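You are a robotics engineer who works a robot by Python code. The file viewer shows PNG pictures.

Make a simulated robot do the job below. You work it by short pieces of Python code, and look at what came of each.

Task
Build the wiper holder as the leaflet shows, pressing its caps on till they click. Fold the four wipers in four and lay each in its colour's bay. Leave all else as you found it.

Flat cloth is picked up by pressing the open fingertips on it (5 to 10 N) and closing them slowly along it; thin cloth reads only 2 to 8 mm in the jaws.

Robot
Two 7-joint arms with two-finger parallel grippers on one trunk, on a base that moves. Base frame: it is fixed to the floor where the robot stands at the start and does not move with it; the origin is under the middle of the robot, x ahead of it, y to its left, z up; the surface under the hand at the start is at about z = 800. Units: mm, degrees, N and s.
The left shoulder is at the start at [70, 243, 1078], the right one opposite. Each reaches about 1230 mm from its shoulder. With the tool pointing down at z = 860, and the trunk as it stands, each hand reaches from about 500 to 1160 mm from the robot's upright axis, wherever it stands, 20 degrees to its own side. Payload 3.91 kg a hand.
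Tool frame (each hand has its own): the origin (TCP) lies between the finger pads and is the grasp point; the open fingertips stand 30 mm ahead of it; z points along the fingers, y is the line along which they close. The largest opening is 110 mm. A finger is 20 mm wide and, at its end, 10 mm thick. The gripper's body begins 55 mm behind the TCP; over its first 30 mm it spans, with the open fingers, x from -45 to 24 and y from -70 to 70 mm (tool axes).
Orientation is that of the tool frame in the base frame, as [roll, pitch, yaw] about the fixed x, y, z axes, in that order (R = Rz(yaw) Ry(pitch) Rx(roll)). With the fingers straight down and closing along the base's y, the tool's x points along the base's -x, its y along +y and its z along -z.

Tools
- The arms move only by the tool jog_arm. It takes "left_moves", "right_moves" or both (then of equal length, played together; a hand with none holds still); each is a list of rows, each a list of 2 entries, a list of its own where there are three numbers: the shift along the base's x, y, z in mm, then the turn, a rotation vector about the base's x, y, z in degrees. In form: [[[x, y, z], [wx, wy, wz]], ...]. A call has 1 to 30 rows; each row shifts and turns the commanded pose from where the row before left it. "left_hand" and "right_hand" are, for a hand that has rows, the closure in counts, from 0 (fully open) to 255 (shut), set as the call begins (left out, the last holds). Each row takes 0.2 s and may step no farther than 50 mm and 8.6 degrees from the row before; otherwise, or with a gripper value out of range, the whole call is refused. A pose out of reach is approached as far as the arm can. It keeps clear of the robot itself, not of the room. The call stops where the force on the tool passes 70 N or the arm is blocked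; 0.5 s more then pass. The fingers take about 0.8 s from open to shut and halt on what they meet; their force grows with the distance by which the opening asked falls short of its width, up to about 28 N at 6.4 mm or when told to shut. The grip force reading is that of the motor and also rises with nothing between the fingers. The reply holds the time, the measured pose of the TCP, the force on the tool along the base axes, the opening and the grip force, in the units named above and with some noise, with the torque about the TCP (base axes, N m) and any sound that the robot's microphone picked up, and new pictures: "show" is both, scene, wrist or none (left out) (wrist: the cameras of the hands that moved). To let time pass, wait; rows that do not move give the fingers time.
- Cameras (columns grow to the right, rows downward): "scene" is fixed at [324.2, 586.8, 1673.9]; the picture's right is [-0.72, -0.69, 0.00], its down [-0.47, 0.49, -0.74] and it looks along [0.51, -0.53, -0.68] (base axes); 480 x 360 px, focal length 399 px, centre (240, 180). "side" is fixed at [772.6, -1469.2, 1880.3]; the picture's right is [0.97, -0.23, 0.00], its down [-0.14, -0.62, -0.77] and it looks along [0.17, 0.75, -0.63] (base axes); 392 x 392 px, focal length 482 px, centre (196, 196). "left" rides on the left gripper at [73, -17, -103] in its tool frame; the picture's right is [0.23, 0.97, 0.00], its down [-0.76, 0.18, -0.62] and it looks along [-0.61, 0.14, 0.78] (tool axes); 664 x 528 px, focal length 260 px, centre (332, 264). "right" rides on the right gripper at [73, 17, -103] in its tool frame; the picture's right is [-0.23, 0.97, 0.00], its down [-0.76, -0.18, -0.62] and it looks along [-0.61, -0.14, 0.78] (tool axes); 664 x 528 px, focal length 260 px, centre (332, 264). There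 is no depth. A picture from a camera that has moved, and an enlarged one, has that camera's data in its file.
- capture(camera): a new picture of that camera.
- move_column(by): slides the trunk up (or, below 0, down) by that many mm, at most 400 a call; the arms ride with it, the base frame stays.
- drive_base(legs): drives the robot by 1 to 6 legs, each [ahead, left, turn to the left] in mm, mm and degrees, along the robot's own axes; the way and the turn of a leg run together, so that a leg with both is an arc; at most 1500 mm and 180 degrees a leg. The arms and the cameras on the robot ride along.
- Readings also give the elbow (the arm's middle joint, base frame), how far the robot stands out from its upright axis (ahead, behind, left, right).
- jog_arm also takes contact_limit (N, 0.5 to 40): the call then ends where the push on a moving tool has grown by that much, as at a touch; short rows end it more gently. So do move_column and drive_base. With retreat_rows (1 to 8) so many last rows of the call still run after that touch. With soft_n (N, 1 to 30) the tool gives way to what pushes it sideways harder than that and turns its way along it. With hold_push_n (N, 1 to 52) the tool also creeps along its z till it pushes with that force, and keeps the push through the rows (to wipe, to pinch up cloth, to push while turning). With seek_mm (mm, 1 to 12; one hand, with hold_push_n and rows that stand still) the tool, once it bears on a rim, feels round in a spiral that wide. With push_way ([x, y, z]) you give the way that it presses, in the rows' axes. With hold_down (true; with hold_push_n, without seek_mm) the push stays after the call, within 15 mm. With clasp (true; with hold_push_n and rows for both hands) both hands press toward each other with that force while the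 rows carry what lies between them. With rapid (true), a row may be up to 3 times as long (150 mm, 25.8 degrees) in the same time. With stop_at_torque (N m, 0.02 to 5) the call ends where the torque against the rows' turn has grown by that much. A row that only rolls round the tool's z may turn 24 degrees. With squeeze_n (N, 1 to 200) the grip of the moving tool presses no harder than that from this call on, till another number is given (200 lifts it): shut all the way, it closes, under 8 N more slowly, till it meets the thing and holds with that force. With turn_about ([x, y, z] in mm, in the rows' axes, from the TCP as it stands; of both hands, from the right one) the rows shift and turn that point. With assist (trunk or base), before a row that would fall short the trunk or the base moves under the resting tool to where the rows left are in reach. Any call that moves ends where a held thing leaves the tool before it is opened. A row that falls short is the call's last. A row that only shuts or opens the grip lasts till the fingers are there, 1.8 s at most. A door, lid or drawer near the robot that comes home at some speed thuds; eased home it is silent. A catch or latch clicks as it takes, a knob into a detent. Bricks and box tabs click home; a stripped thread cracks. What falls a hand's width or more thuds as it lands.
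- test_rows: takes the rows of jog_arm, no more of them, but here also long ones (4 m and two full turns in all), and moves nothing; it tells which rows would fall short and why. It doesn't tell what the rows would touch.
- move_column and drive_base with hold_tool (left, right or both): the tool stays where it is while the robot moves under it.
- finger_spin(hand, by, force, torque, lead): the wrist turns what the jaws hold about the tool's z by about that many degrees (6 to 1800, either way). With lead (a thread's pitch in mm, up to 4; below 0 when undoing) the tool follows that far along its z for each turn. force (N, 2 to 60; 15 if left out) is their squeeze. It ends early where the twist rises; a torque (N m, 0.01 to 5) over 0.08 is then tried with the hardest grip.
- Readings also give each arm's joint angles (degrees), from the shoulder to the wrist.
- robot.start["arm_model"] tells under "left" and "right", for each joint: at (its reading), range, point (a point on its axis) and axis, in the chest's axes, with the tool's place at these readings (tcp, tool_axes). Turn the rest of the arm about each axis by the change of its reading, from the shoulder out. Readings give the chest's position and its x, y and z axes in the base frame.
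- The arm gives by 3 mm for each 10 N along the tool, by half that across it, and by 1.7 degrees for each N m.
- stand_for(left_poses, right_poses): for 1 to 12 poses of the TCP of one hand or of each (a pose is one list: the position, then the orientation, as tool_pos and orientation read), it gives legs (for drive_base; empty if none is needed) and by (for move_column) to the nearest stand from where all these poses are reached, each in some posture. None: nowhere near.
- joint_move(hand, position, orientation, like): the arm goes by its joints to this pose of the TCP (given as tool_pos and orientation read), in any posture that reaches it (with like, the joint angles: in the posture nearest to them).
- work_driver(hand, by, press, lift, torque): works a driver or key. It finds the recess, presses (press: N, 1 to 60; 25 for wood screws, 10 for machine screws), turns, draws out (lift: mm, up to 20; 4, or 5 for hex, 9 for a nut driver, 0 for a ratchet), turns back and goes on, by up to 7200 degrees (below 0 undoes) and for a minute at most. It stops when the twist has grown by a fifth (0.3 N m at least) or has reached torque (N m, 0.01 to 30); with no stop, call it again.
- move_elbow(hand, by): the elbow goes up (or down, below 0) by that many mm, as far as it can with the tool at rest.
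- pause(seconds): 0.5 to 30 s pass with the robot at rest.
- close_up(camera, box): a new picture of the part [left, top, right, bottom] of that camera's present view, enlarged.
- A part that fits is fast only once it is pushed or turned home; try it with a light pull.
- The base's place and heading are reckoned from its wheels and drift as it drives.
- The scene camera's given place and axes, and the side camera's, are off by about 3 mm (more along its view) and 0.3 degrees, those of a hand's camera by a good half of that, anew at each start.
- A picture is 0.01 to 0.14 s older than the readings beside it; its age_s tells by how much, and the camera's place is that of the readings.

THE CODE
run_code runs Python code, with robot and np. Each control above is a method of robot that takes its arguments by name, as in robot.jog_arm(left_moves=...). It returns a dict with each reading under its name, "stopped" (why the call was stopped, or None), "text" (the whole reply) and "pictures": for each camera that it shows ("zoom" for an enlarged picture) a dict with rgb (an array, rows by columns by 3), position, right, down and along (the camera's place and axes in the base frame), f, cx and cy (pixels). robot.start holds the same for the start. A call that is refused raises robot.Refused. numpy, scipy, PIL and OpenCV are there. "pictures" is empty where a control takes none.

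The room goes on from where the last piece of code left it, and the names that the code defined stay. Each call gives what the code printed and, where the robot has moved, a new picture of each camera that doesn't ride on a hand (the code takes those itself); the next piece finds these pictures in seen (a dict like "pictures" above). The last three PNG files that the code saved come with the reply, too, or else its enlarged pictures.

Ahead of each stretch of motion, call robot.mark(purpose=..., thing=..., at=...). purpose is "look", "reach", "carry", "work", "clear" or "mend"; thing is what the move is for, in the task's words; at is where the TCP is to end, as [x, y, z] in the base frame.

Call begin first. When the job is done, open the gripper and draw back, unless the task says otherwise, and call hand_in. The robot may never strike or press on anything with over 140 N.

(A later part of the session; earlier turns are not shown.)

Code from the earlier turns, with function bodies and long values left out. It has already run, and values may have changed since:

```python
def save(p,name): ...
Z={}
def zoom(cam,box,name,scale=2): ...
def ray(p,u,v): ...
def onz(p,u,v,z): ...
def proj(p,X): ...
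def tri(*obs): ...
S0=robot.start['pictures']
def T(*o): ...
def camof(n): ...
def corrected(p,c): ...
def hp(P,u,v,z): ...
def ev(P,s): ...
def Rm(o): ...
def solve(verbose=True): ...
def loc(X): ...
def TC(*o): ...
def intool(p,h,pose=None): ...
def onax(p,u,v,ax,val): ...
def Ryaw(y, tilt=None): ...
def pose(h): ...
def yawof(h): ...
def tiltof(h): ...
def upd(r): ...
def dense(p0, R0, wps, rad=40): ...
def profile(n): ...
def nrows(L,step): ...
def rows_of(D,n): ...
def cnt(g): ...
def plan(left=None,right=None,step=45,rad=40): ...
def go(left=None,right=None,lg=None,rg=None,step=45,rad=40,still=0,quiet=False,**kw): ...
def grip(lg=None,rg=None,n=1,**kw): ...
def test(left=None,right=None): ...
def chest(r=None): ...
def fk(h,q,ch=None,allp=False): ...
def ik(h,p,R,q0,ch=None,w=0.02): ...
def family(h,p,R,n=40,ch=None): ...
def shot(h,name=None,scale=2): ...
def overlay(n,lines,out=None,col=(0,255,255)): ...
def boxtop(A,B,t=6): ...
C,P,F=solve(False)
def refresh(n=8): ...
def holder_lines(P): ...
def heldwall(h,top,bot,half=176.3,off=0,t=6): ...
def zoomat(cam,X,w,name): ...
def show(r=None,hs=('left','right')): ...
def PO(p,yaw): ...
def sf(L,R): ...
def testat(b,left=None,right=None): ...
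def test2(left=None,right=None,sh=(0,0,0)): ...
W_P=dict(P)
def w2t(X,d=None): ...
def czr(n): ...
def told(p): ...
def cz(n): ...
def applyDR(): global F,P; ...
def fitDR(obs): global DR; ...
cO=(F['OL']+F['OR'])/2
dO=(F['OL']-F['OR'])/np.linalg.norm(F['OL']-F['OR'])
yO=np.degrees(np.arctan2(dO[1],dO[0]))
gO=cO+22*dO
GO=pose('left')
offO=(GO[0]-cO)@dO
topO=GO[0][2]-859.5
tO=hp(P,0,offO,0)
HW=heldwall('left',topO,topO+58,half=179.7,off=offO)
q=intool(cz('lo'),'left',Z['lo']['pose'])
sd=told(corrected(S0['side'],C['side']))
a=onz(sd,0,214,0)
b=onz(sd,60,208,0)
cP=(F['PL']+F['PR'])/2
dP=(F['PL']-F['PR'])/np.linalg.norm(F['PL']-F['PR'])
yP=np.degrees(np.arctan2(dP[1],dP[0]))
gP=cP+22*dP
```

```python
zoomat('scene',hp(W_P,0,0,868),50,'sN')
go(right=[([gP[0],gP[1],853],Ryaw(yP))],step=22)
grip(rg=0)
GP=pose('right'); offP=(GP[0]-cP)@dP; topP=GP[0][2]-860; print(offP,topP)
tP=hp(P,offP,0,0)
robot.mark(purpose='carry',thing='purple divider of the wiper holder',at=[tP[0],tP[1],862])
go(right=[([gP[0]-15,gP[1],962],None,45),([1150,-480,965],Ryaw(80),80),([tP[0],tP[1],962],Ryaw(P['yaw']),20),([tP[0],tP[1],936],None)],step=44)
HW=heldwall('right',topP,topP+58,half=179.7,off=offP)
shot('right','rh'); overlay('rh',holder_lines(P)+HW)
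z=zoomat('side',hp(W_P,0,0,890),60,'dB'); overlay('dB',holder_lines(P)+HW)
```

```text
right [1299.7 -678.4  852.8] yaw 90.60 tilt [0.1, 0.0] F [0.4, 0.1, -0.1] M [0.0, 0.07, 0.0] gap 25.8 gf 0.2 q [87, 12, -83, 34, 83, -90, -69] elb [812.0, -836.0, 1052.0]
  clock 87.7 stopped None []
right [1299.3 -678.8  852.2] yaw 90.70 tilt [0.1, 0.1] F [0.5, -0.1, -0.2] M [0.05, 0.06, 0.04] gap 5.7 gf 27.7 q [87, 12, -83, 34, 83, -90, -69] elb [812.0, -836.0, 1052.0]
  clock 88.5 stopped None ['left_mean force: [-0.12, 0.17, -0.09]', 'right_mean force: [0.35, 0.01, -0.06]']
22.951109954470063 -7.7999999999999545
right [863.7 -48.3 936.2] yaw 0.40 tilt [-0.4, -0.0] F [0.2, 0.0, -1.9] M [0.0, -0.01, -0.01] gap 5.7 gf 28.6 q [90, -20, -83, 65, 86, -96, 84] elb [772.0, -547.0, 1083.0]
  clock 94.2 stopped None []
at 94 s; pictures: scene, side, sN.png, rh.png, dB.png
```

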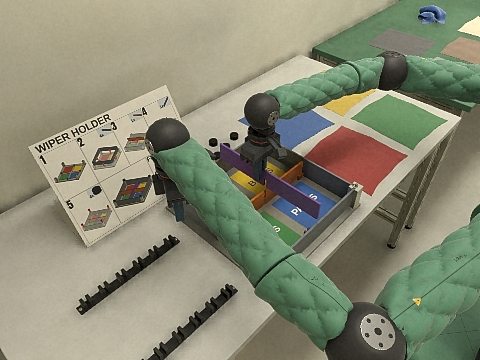

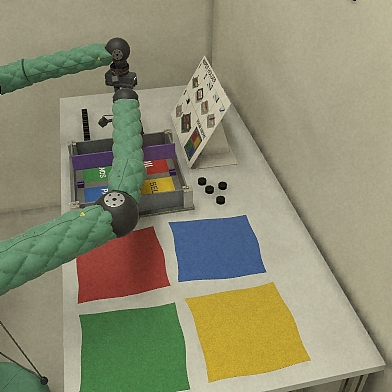

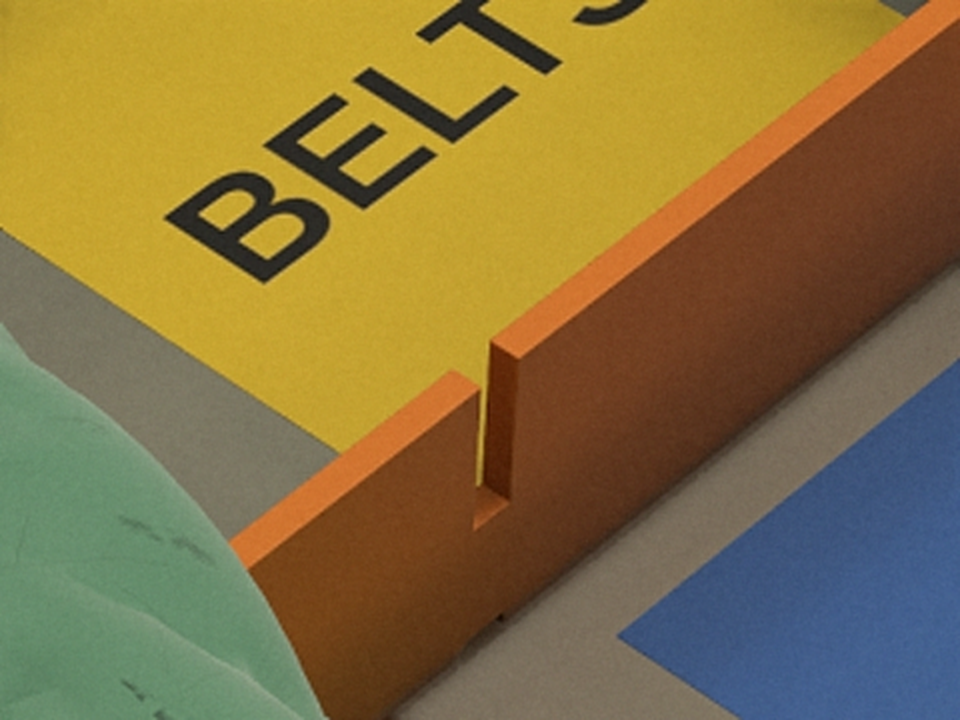

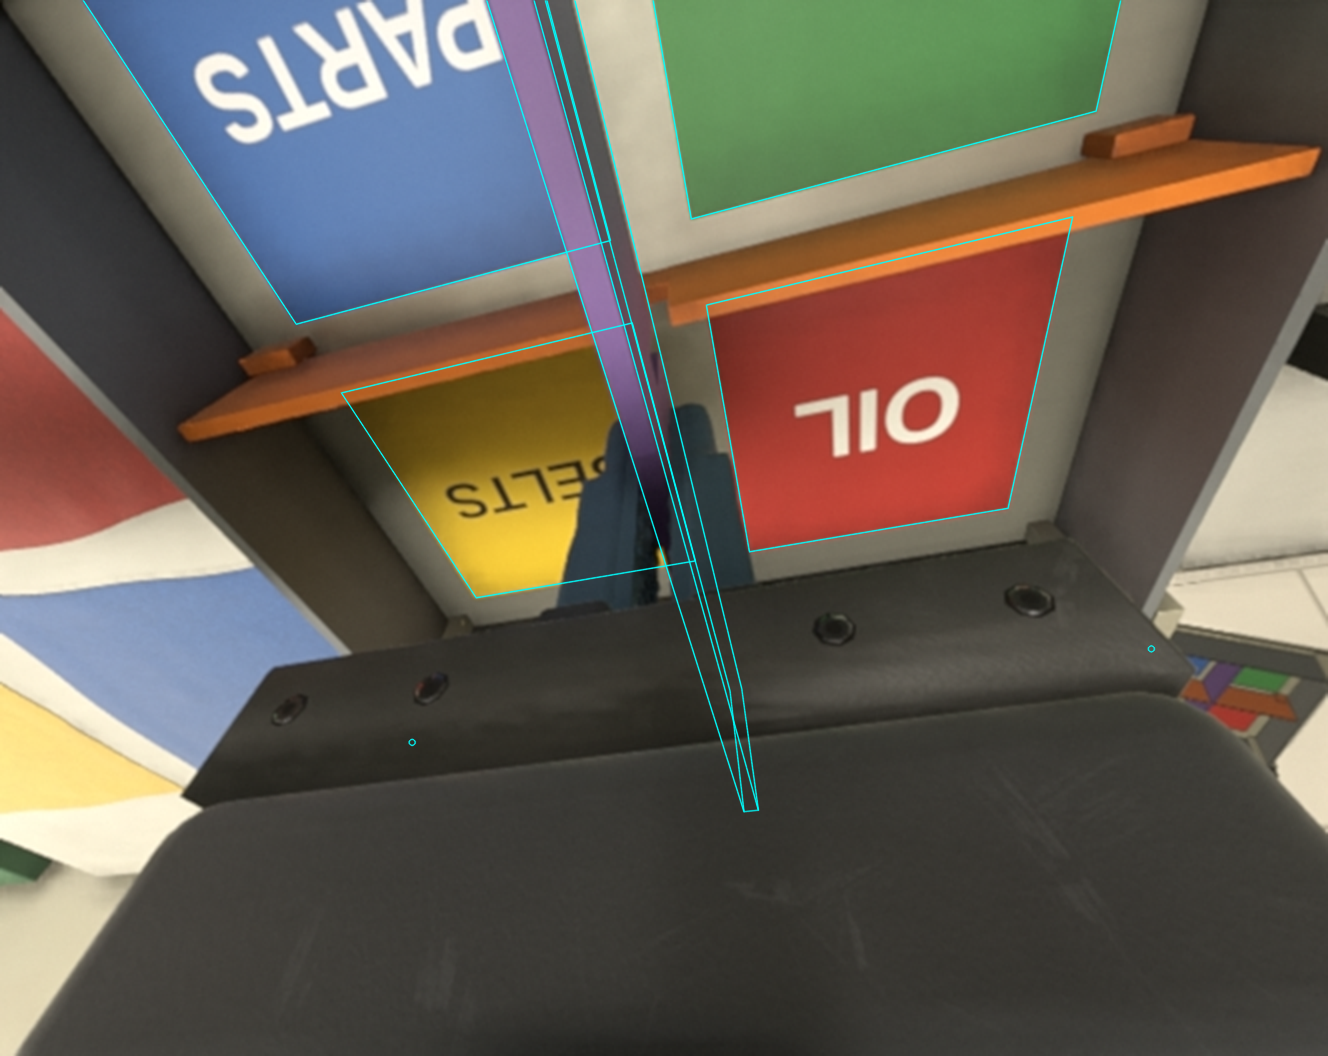

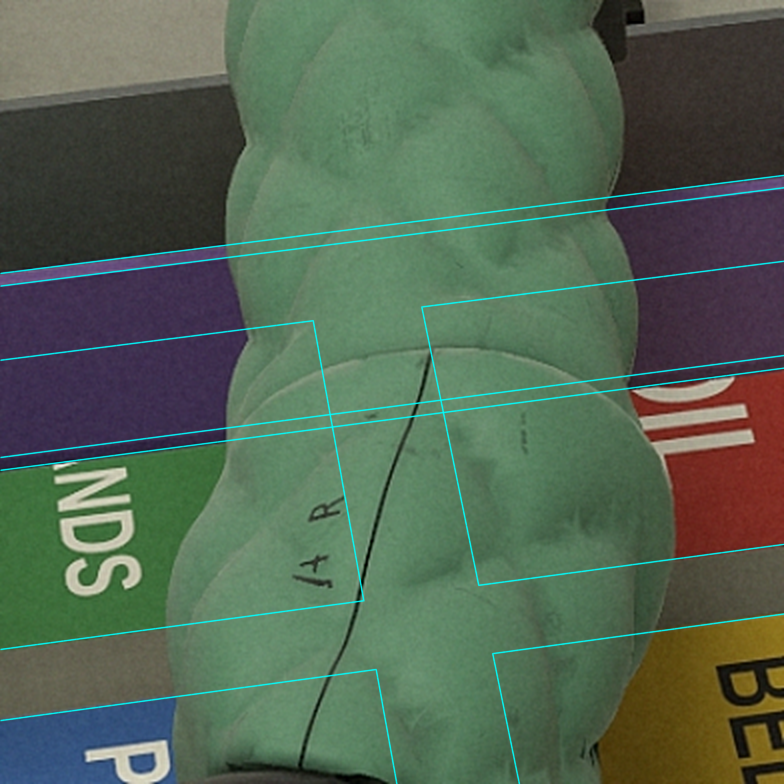

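```python
for uv in [(453,369),(481,390),(492,339),(520,359)]: print(uv,loc(onz(cz('sN'),*uv,868.6)))
print('pad corner',loc(onz(cz('sN'),618,636,P['zp'])))
print('hand: notch edge',loc(onz(cz('rh'),671,325,868.6)),loc(onz(cz('rh'),670,310,868.6)), 'ends',loc(onz(cz('rh'),1319,150,868.6)),loc(onz(cz('rh'),178,430,868.6)))
zoomat('side',hp(W_P,-185,0,900),60,'dA'); overlay('dA',holder_lines(P)+HW)
zoomat('side',hp(W_P,185,0,900),60,'dB'); overlay('dB',holder_lines(P)+HW)
zoomat('scene',hp(W_P,-20,0,900),70,'sA'); overlay('sA',holder_lines(P)+HW+[[pose('right')[0]+[-offP+s,3,21]] for s in(-4.5,4.5)])
```

```text
(453, 369) [3.4 3.3]
(481, 390) [-2.6  3.8]
(492, 339) [ 3.4 -5.5]
(520, 359) [-2.4 -5.2]
pad corner [-16.1 -16.3]
hand: notch edge [2.8 3.6] [-1.7  4.3] ends [ -2.5 180.7] [  -1.4 -181.4]
at 94 s; pictures: dA.png, dB.png, sA.png
```

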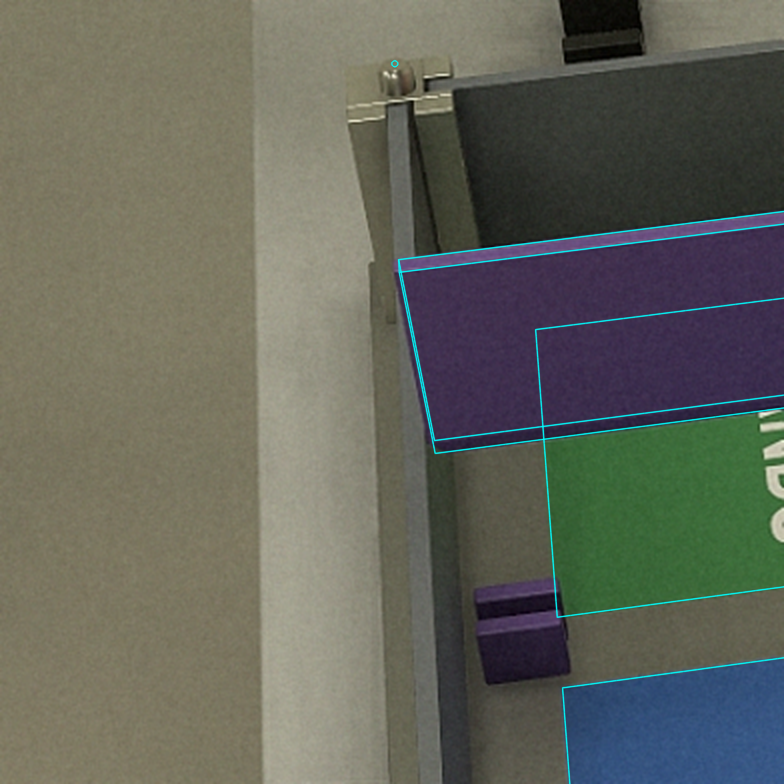

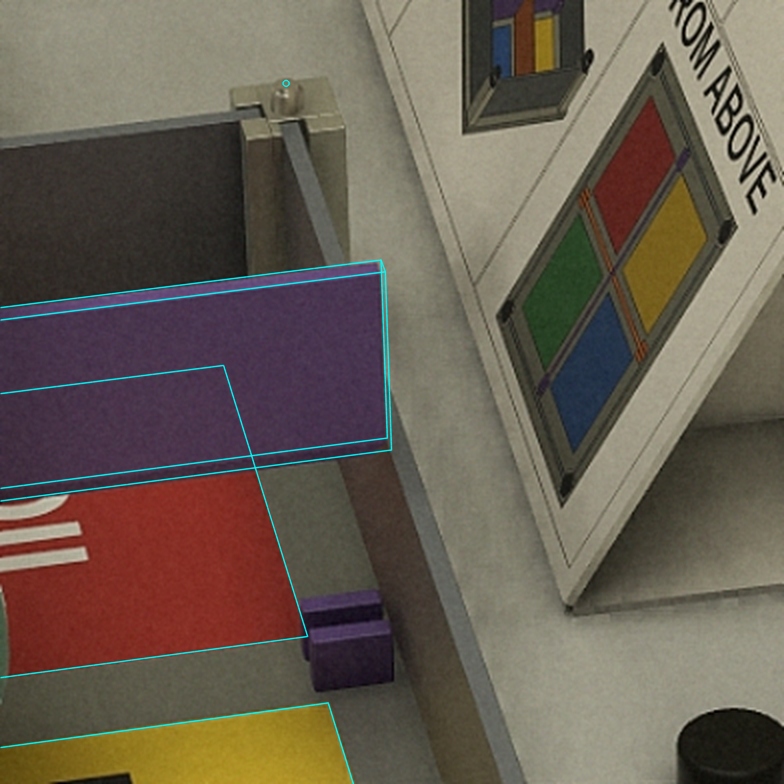

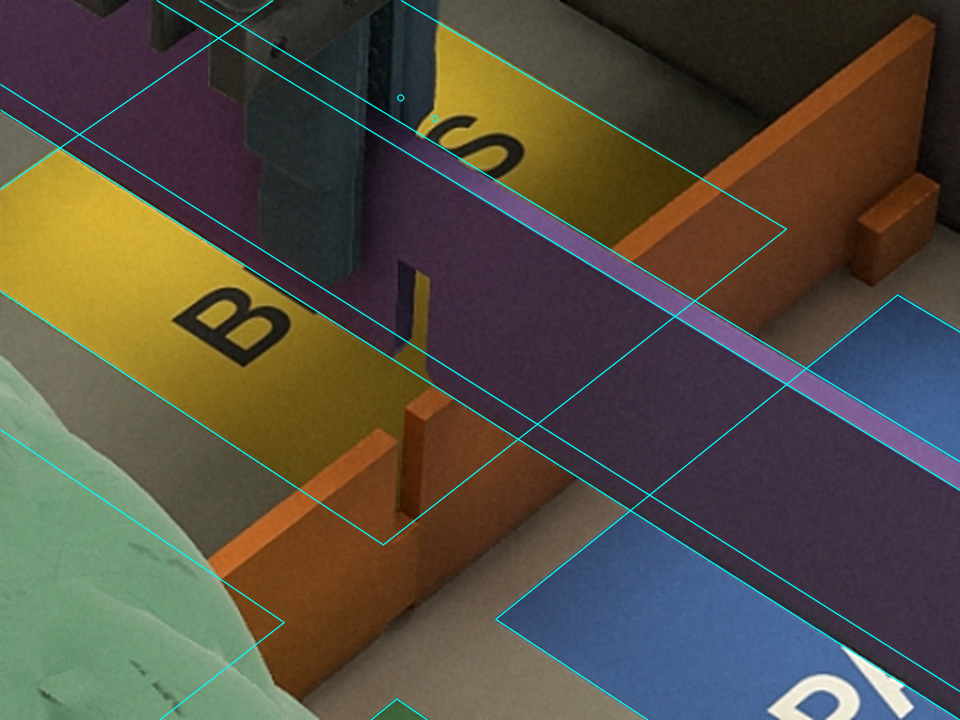

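```python
tP=hp(P,offP+0.9,-0.5,0)
robot.mark(purpose='work',thing='purple divider of the wiper holder',at=[tP[0],tP[1],862])
r=go(right=[([tP[0],tP[1],931],Ryaw(0.3),1),([tP[0],tP[1],859.5],None)],step=8,contact_limit=7)
```

```text
right [863.9 -46.2 862.2] yaw 0.00 tilt [0.2, 0.0] F [-0.4, -1.2, 3.5] M [-0.05, 0.05, 0.07] gap 5.7 gf 27.9 q [85, -20, -86, 65, 84, -92, 84] elb [771.0, -548.0, 1041.0]
  clock 97.7 stopped None []
at 98 s; pictures: scene, side
```

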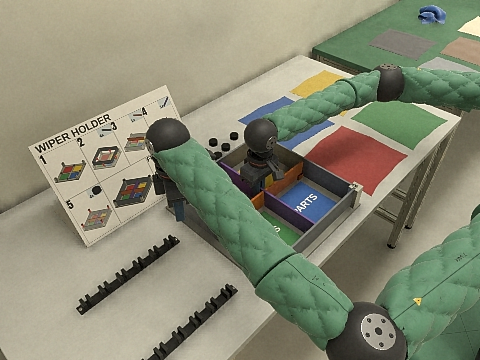

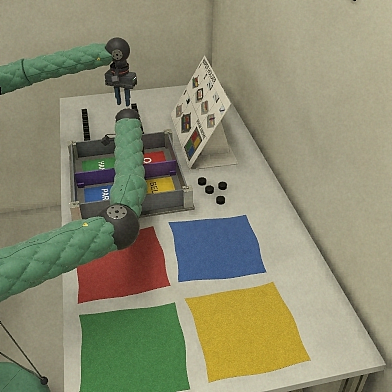

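```python
robot.mark(purpose='clear',thing='purple divider of the wiper holder',at=[864,-46,945])
grip(rg=22)
c4=F['cap4']; print([F['cap%d'%i] for i in(1,2,3,4)])
robot.mark(purpose='reach',thing='cap of the wiper holder',at=[c4[0],c4[1],833.5])
go(right=[([864,-46,915],None)],step=40,quiet=True)
go(right=[([880,-58,950],None,25),([c4[0]-10,c4[1],950],Ryaw(0),40),([c4[0],c4[1],880],None)],rg=48)
def circ(c,r,z=None,n=25): return [[c[0]+r*np.cos(t),c[1]+r*np.sin(t),c[2] if z is None else z] for t in np.linspace(0,2*np.pi,n)]
shot('right','rc'); overlay('rc',[circ(F['cap%d'%i],15.7) for i in(1,2,3,4)]+holder_lines(P))
zoom('scene',[160,120,370,295],'chk')
```

```text
right [863.2 -46.7 862.8] yaw 0.00 tilt [0.2, 0.1] F [0.1, 0.0, -0.3] M [0.0, 0.02, 0.0] gap 21.7 gf 0.0 q [85, -19, -86, 65, 84, -92, 85] elb [771.0, -549.0, 1041.0]
  clock 99.5 stopped None ['left_mean force: [-0.19, 0.15, -0.11]', 'right_mean force: [0.0, 0.26, -0.55]']
[array([1104.1, -110.3,  815.9]), array([1119. , -162.6,  816. ]), array([1170. , -150.7,  816.1]), array([1142.8, -227.5,  815.9])]
right [1143.2 -228.3  879.6] yaw 0.10 tilt [-0.2, 0.1] F [0.1, 0.1, -0.1] M [0.0, 0.01, 0.0] gap 47.7 gf 0.0 q [88, -14, -84, 38, 83, -92, 51] elb [792.0, -601.0, 1063.0]
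  clock 103.0 stopped None []
at 103 s; pictures: scene, side, rc.png, chk.png
```

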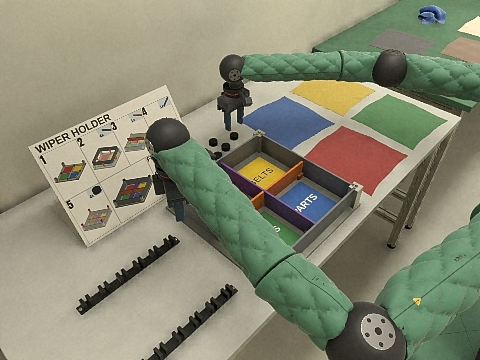

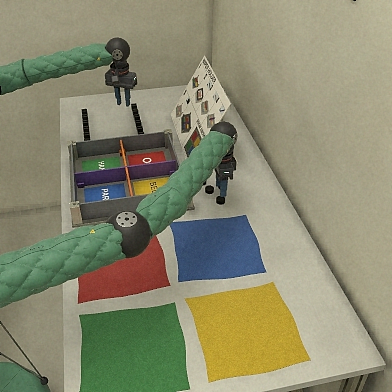

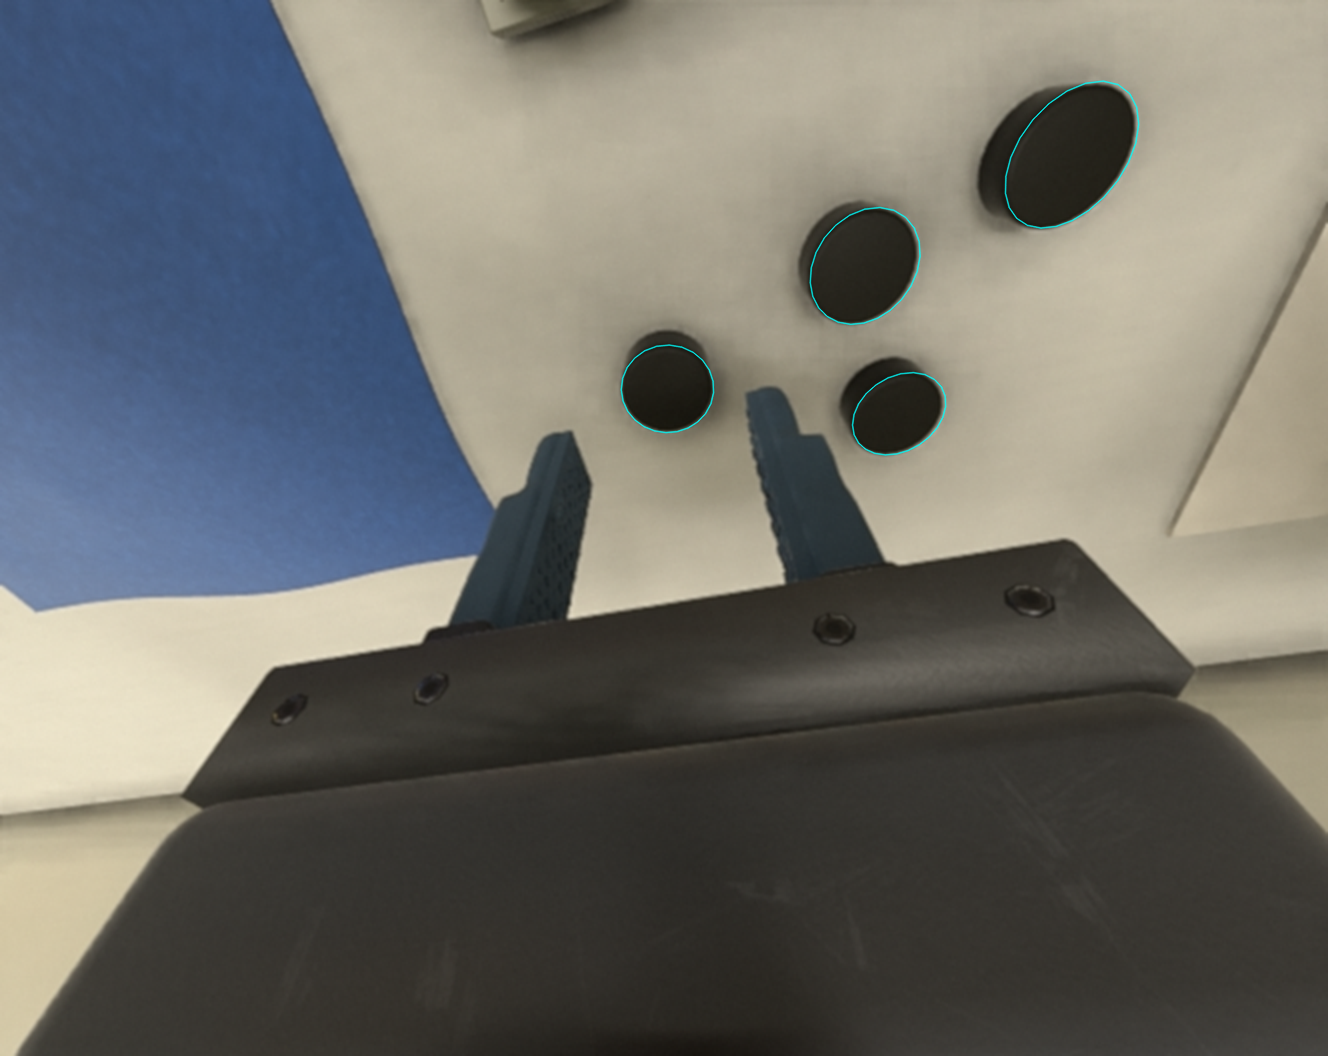

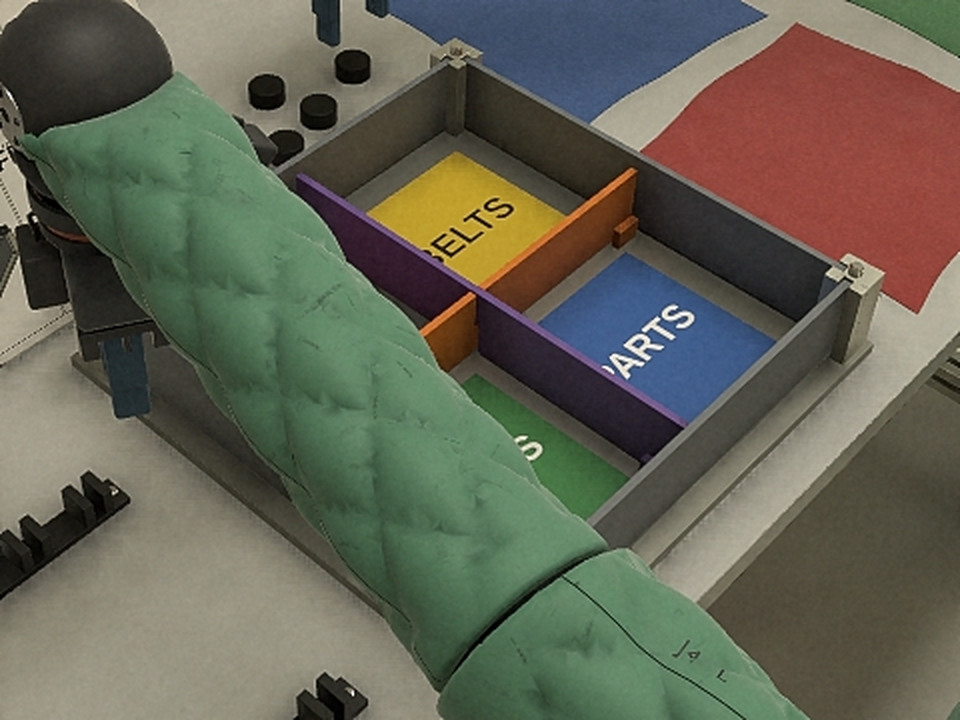

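```python
go(right=[([c4[0],c4[1],834],Ryaw(0))],step=16)
grip(rg=0)
GC=pose('right'); offc=GC[1].inv().apply(c4-GC[0]); print('cap top in tool',offc)
sNR=hp(P,-P['a'],-P['a'],P['zs']); print(sNR)
robot.mark(purpose='carry',thing='cap of the wiper holder',at=[sNR[0],sNR[1],914])
go(right=[([c4[0]-5,c4[1]-5,950],None,45),([sNR[0]+offc[0],sNR[1],952],Ryaw(0),18),([sNR[0]+offc[0],sNR[1],932],None)],step=44)
def capnow(h,off):
    p,R=pose(h); c=p+R.apply([off[0],0,off[2]]); return [circ(c,15.6),circ(c-[0,0,14.6],15.6)]
def postlines(su,sv):
    c=P['c']; m=170
    return [[hp(P,su*a,sv*b,P['zt']) for a,b in[(c,c),(c,m),(m,m),(m,c),(c,c)]]]
shot('right','rc'); overlay('rc',capnow('right',offc)+holder_lines(P)+postlines(-1,-1))
zoomat('scene',hp(W_P,-185,-185,895),50,'sA'); overlay('sA',capnow('right',offc)+postlines(-1,-1)+[[sNR]])
zoomat('side',hp(W_P,-185,-185,895),50,'dA'); overlay('dA',capnow('right',offc)+postlines(-1,-1)+[[sNR]])
```

```text
right [1143.3 -226.8  833.8] yaw 0.10 tilt [-0.2, -0.0] F [0.2, 0.0, -0.2] M [0.0, 0.03, 0.0] gap 47.7 gf 0.0 q [86, -14, -86, 37, 83, -89, 51] elb [790.0, -597.0, 1043.0]
  clock 104.4 stopped None []
right [1142.6 -227.   834. ] yaw 0.10 tilt [0.0, -0.2] F [0.1, 0.0, 0.1] M [0.01, 0.03, 0.0] gap 30.4 gf 28.3 q [86, -14, -86, 38, 83, -89, 51] elb [791.0, -600.0, 1042.0]
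  clock 105.4 stopped None ['left_mean force: [-0.14, 0.11, -0.16]', 'right_mean force: [0.2, -0.02, 0.06]']
cap top in tool [-0.1 -0.5 18.1]
[ 656.7 -231.3  889.2]
right [ 655.4 -231.5  932.1] yaw 0.00 tilt [-0.0, 0.3] F [0.1, 0.3, -0.1] M [-0.04, 0.01, 0.0] gap 30.4 gf 28.2 q [86, -2, -82, 112, 89, -99, 114] elb [813.0, -705.0, 1052.0]
  clock 108.8 stopped None []
at 109 s; pictures: scene, side, rc.png, sA.png, dA.png
```

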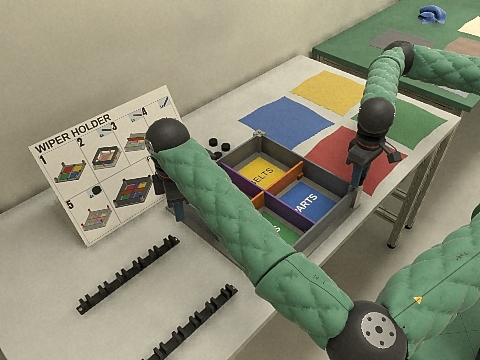

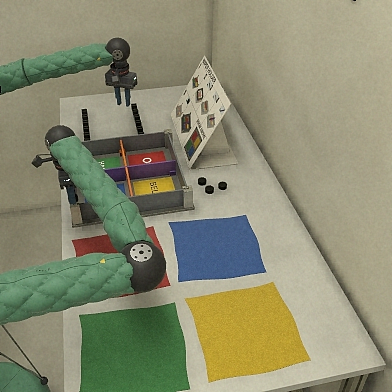

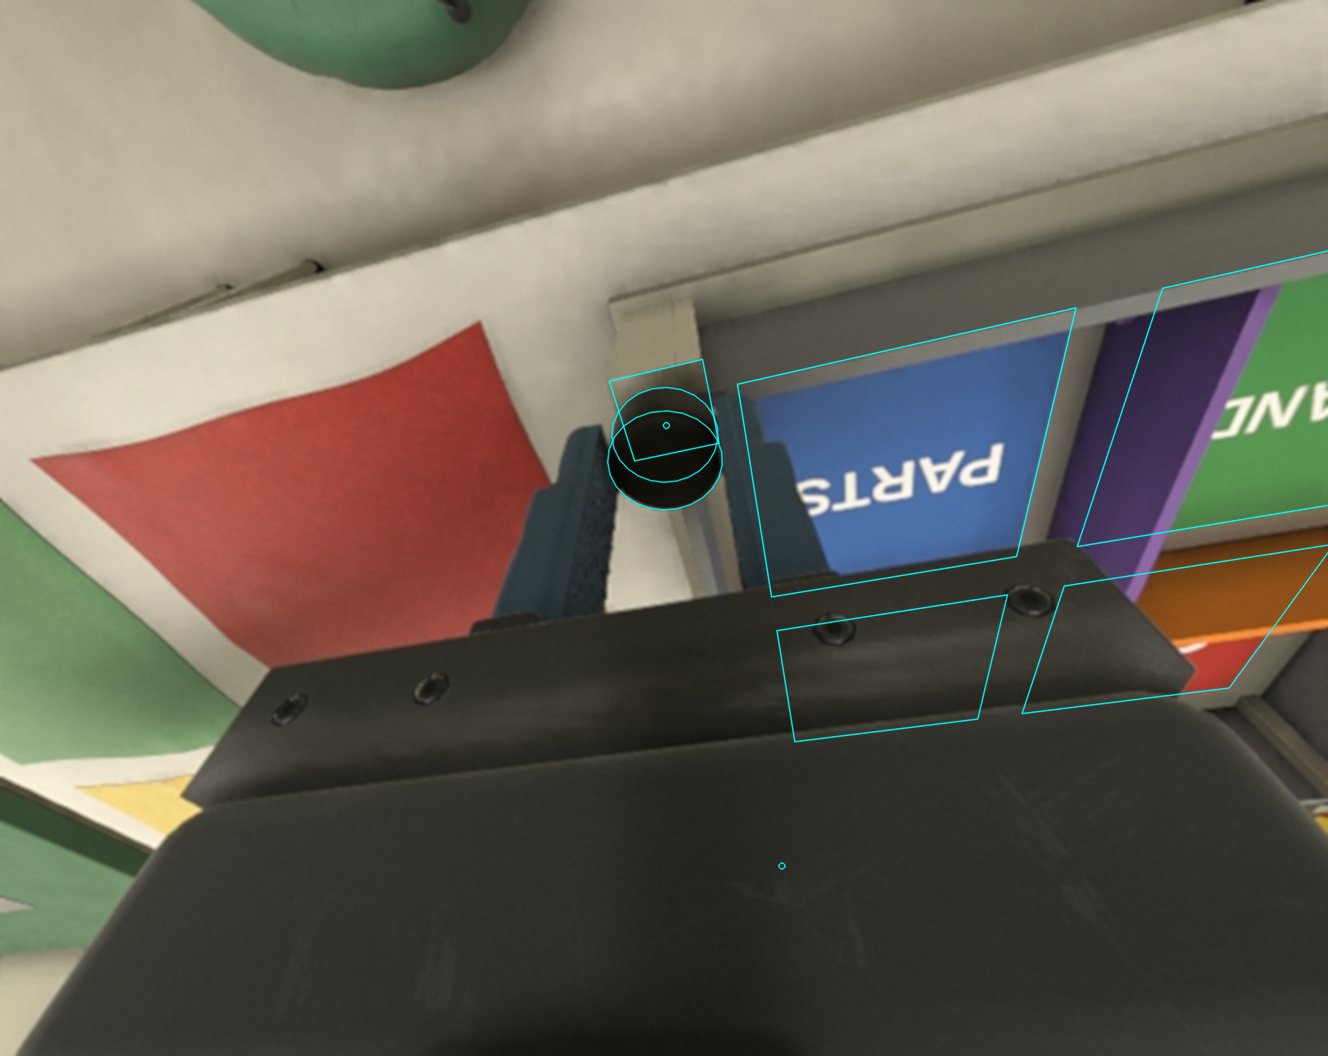

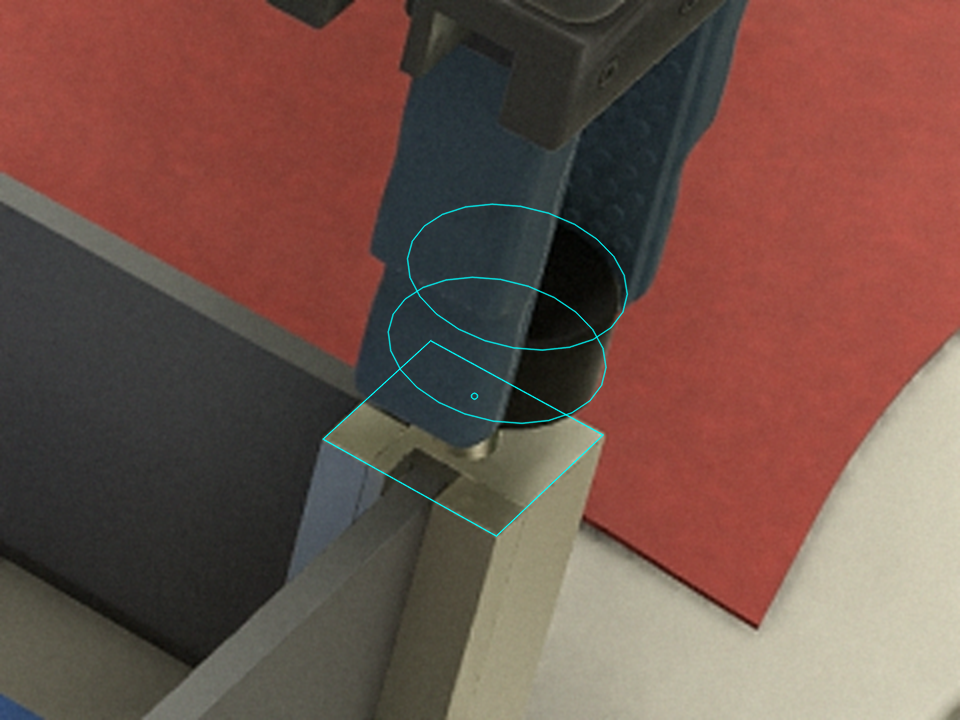

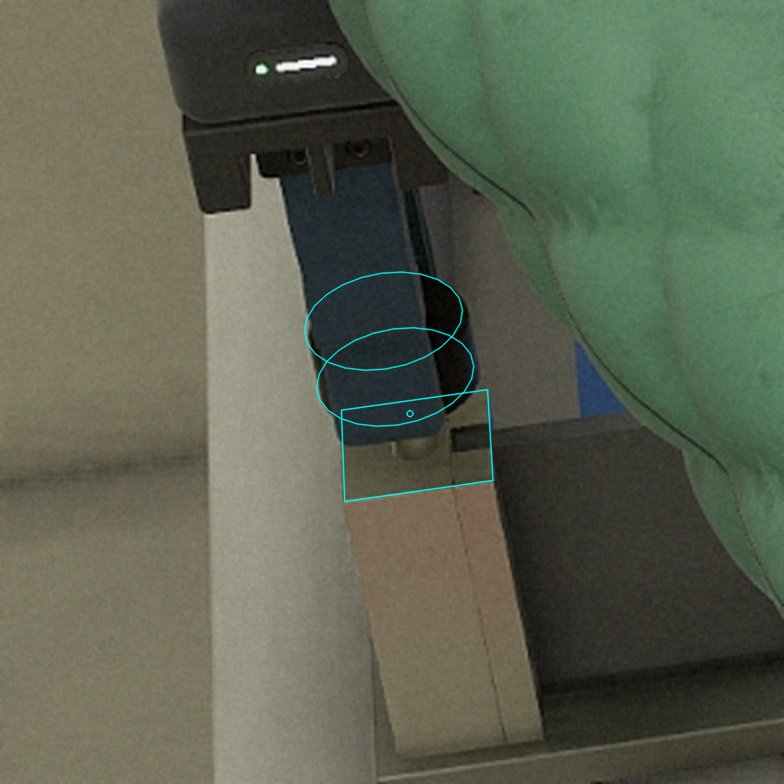

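```python
robot.mark(purpose='work',thing='cap of the wiper holder',at=[656,-231.4,913.6])
r=go(right=[([655.9,-231.4,928],Ryaw(0),1),([655.9,-231.4,911],None)],step=4,contact_limit=8)
```

```text
right [ 655.9 -231.4  916.2] yaw -0.00 tilt [-0.1, -0.4] F [-1.3, -1.1, 2.2] M [-0.02, 0.02, 0.0] gap 30.4 gf 28.6 q [86, -2, -83, 112, 88, -98, 114] elb [813.0, -705.0, 1044.0]
  clock 110.8 stopped stopped in row 7 (right hand): the force on the tool changed by as much as was asked; the commanded pose now lies on the row's line, as far along as the tool got ["stopped in row 7 (right hand): the force on the tool changed by as much as was asked; the commanded pose now lies on the row's line, as far along as the tool got"]
at 111 s; pictures: scene, side
```

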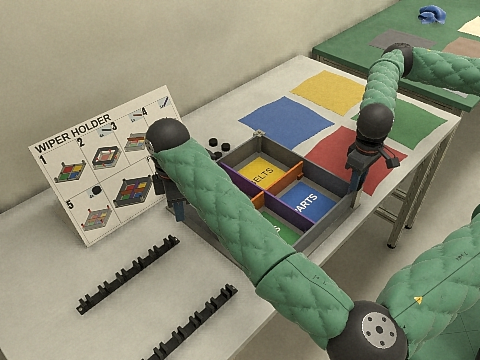

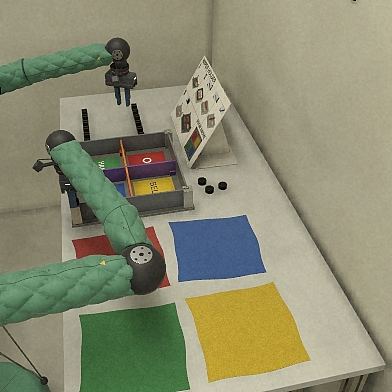

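```python
def press(h,N,n=6,**kw):
    r=upd(robot.jog_arm(**{h+'_moves':[[[0,0,0],[0,0,0]]]*n},hold_push_n=N,**kw)); show(r,[h]); return r
r=press('right',32)
```

```text
right [ 655.5 -231.8  914.3] yaw 0.10 tilt [-0.2, -0.5] F [-3.4, -6.0, 30.4] M [-0.16, 0.03, 0.01] gap 30.5 gf 28.0 q [86, -2, -84, 112, 87, -98, 114] elb [813.0, -704.0, 1042.0]
  clock 112.3 stopped None ['left_mean force: [-0.04, 0.23, 0.05]', 'right_mean force: [-2.42, -3.74, 25.16]', 'heard: snap']
at 112 s; pictures: scene, side
```

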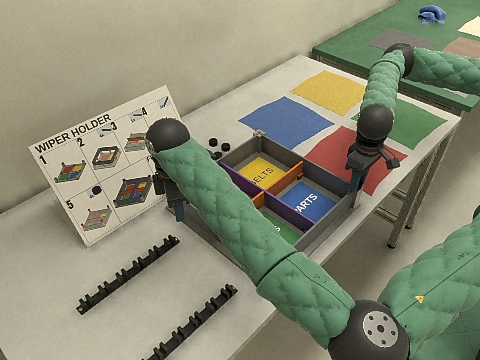

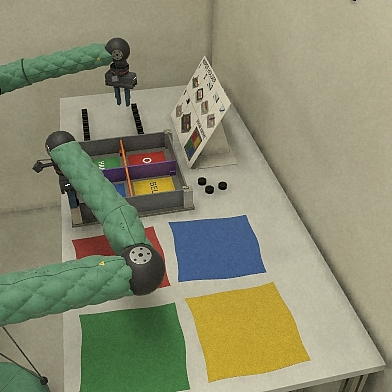

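```python
def rel(h,d,n=1,still=0,**kw):
    r=upd(robot.jog_arm(**{h+'_moves':[[(np.array(d,float)/n).tolist(),[0,0,0]]]*n+[[[0,0,0],[0,0,0]]]*still},**kw)); show(r,[h]); return r
r=rel('right',[0,0,2],2)
```

```text
right [ 655.5 -231.8  914.2] yaw 0.10 tilt [-0.2, -0.4] F [-4.3, -5.5, 23.3] M [-0.17, 0.04, 0.04] gap 30.4 gf 28.0 q [86, -2, -84, 112, 88, -98, 114] elb [813.0, -704.0, 1042.0]
  clock 113.2 stopped None []
at 113 s; pictures: scene, side
```

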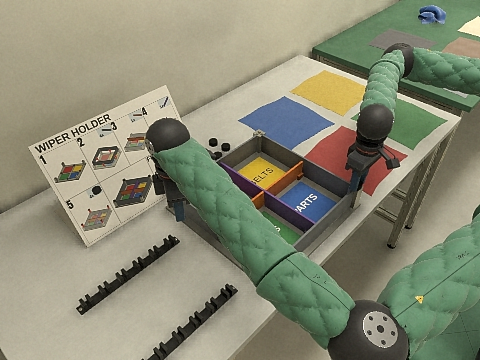

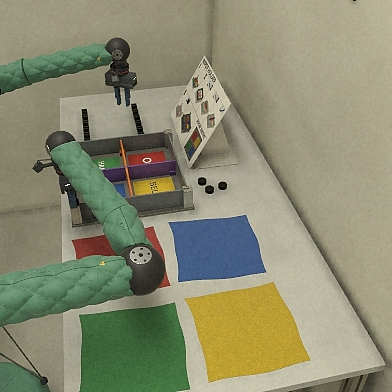

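```python
r=rel('right',[0.3,0.5,7.8],3)
```

```text
right [ 655.5 -231.8  914.2] yaw 0.10 tilt [-0.2, -0.4] F [-4.8, -5.0, 4.2] M [-0.09, 0.04, 0.03] gap 30.4 gf 27.5 q [86, -2, -83, 112, 88, -98, 114] elb [813.0, -705.0, 1042.0]
  clock 113.9 stopped None []
at 114 s; pictures: scene, side
```

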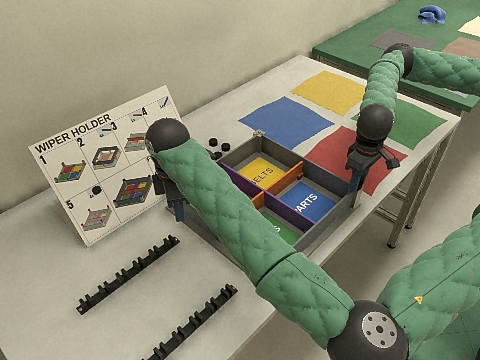

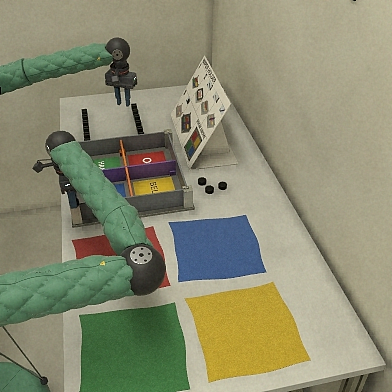

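```python
r=rel('right',[-1,-1,3.4],2)
```

```text
right [ 655.5 -231.8  914.3] yaw 0.10 tilt [-0.1, -0.3] F [-2.3, -2.9, -6.5] M [0.01, 0.0, 0.02] gap 30.4 gf 28.0 q [86, -2, -83, 112, 88, -98, 114] elb [813.0, -705.0, 1042.0]
  clock 114.5 stopped None []
at 115 s; pictures: scene, side
```

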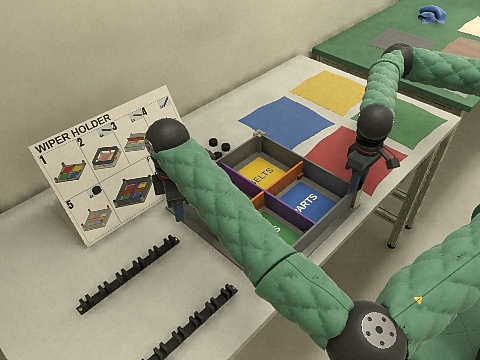

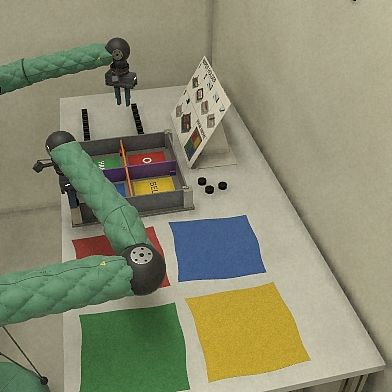

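```python
robot.mark(purpose='clear',thing='cap of the wiper holder',at=[800,-700,990])
grip(rg=44)
c1=F['cap1']
sFL=hp(P,P['a'],P['a'],P['zs']); sNL=hp(P,-P['a'],P['a'],P['zs']); sFR=hp(P,P['a'],-P['a'],P['zs'])
rp=((800,-700,990),60)
test2([((900,200,1000),60),((1104,-110,950),60),((1104,-110,834),60),((1024,140,950),60),((1024,140,910),60),((1170,-150,950),60),((1170,-150,834),60),((655,138,950),60),((655,138,910),60)],[((656,-232,970),0)]+[rp]*8)
robot.mark(purpose='reach',thing='cap of the wiper holder',at=[c1[0],c1[1],834])
go(left=[([c1[0]-25,c1[1]+10,965],Ryaw(60),50),([c1[0],c1[1],880],None)],right=[([655.5,-232,975],None,35),([800,-700,990],Ryaw(60))],lg=46)
shot('left','lc'); overlay('lc',[circ(F['cap%d'%i],15.7) for i in(1,2,3)]+holder_lines(P))
zoomat('scene',hp(W_P,-185,-185,885),50,'sA')
```

```text
right [ 655.6 -232.   914.4] yaw 0.10 tilt [0.0, -0.4] F [0.1, 0.2, -0.1] M [-0.03, 0.02, 0.0] gap 44.4 gf 0.0 q [86, -2, -83, 112, 87, -98, 114] elb [813.0, -706.0, 1042.0]
  clock 116.4 stopped None ['left_mean force: [-0.08, 0.1, 0.0]', 'right_mean force: [0.69, 0.79, -0.74]']
every row is in reach
left [1104.2 -111.1  879.6] yaw 60.00 tilt [0.0, 0.0] F [0.0, 0.1, 0.2] M [0.0, 0.0, 0.0] gap 45.6 gf 0.0 q [87, 50, -86, 82, -92, 91, -89] elb [647.0, 114.0, 1064.0]
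right [ 800.  -699.1  992. ] yaw 59.80 tilt [0.1, 0.17] F [0.2, 0.1, -0.1] M [-0.01, 0.03, 0.0] gap 44.4 gf 0.1 q [89, 52, -76, 127, 98, -101, 17] elb [639.0, -1167.0, 1086.0]
  clock 120.4 stopped None []
at 120 s; pictures: scene, side, lc.png, sA.png
```

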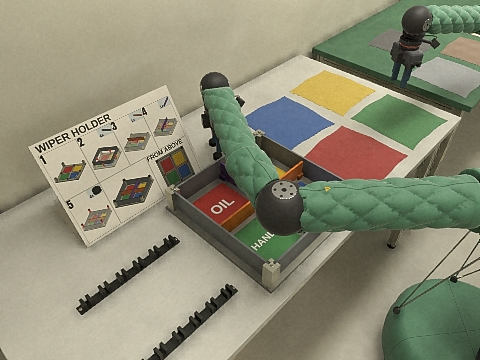

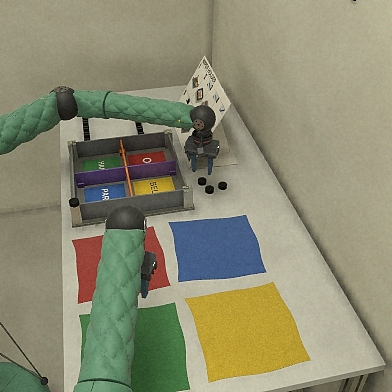

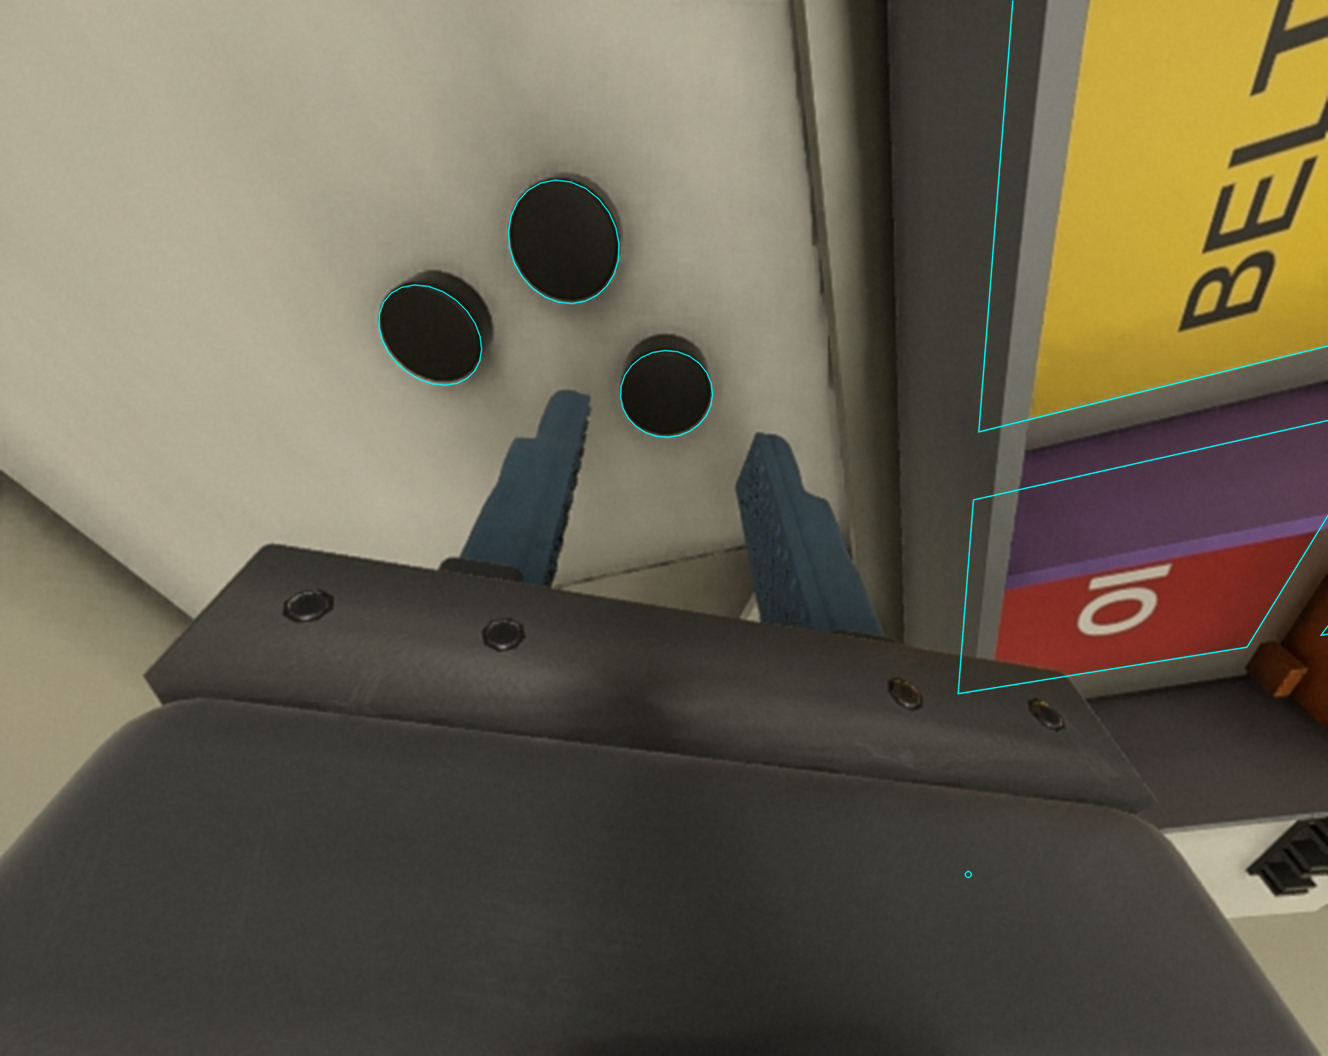

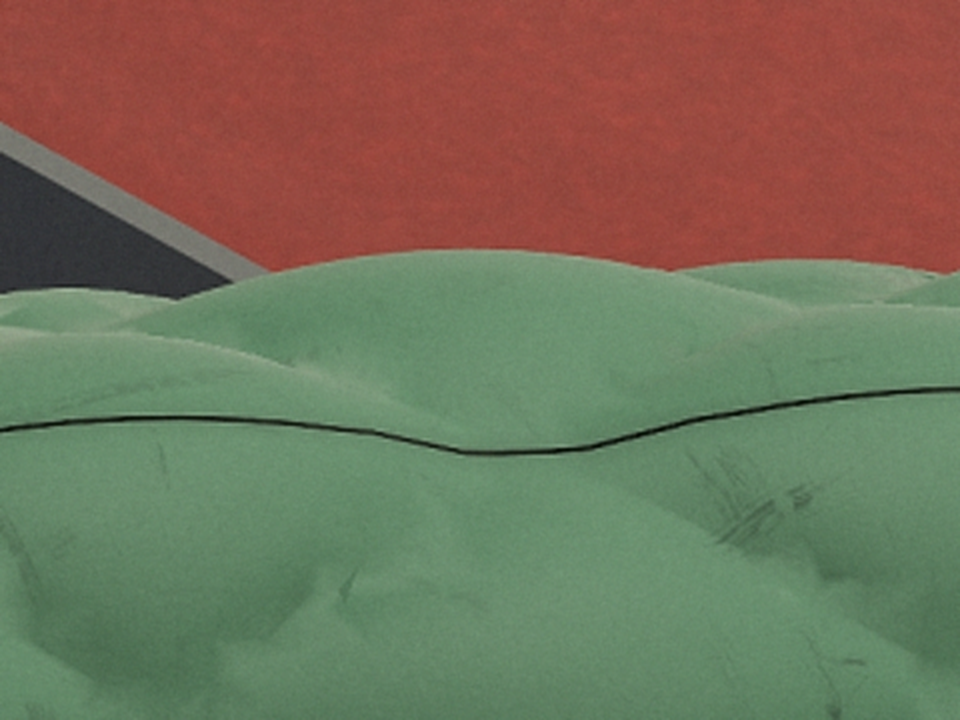

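```python
def takecap(c,yaw=60,h='left'):
    go(**{h:[([c[0],c[1],834],Ryaw(yaw))]},step=16,quiet=True)
    grip(**{h[0]+'g':0})
    G=pose(h); off=G[1].inv().apply(c-G[0]); print('cap top in tool',off); return off
def over(s,off,yaw=60): 
    return s-Ryaw(yaw).apply([off[0],0,0])
def capviews(su,sv,off,h='left'):
    s=hp(P,su*P['a'],sv*P['a'],P['zs']); L=capnow(h,off)+postlines(su,sv)+[[s]]
    zoom(h,[252,150,412,278],h[0]+'c'); overlay(h[0]+'c',L)
    zoomat('scene',hp(W_P,su*185,sv*185,895),50,'sA'); overlay('sA',L)
    zoomat('side',hp(W_P,su*185,sv*185,895),50,'dA'); overlay('dA',L)
offc=takecap(c1)
t=over(sFL,offc)
robot.mark(purpose='carry',thing='cap of the wiper holder',at=[t[0],t[1],914])
go(left=[([c1[0]-3,c1[1],948],None,35),([1030,-60,952],None,40),([t[0],t[1],952],Ryaw(60),16),([t[0],t[1],932],None)],step=42)
print(t); capviews(1,1,offc)
```

```text
left [1104.1 -109.4  834.4] yaw 60.00 tilt [-0.04, 0.14] F [0.1, 0.0, -0.1] M [0.01, -0.01, 0.0] gap 30.5 gf 27.9 q [84, 50, -86, 81, -94, 88, -89] elb [646.0, 113.0, 1046.0]
  clock 122.7 stopped None ['left_mean force: [0.05, 0.19, 0.08]', 'right_mean force: [0.03, -0.08, -0.3]']
cap top in tool [ 0.7 -0.5 18.5]
left [1024.8  140.9  931.1] yaw 60.00 tilt [0.04, -0.14] F [-0.1, 0.1, -0.1] M [0.0, -0.01, -0.01] gap 30.5 gf 28.2 q [89, 67, -84, 79, -92, 95, -108] elb [520.0, 203.0, 1083.0]
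  clock 125.4 stopped None []
[1024.7  140.7  889.2]
at 125 s; pictures: scene, side, lc.png, sA.png, dA.png
```

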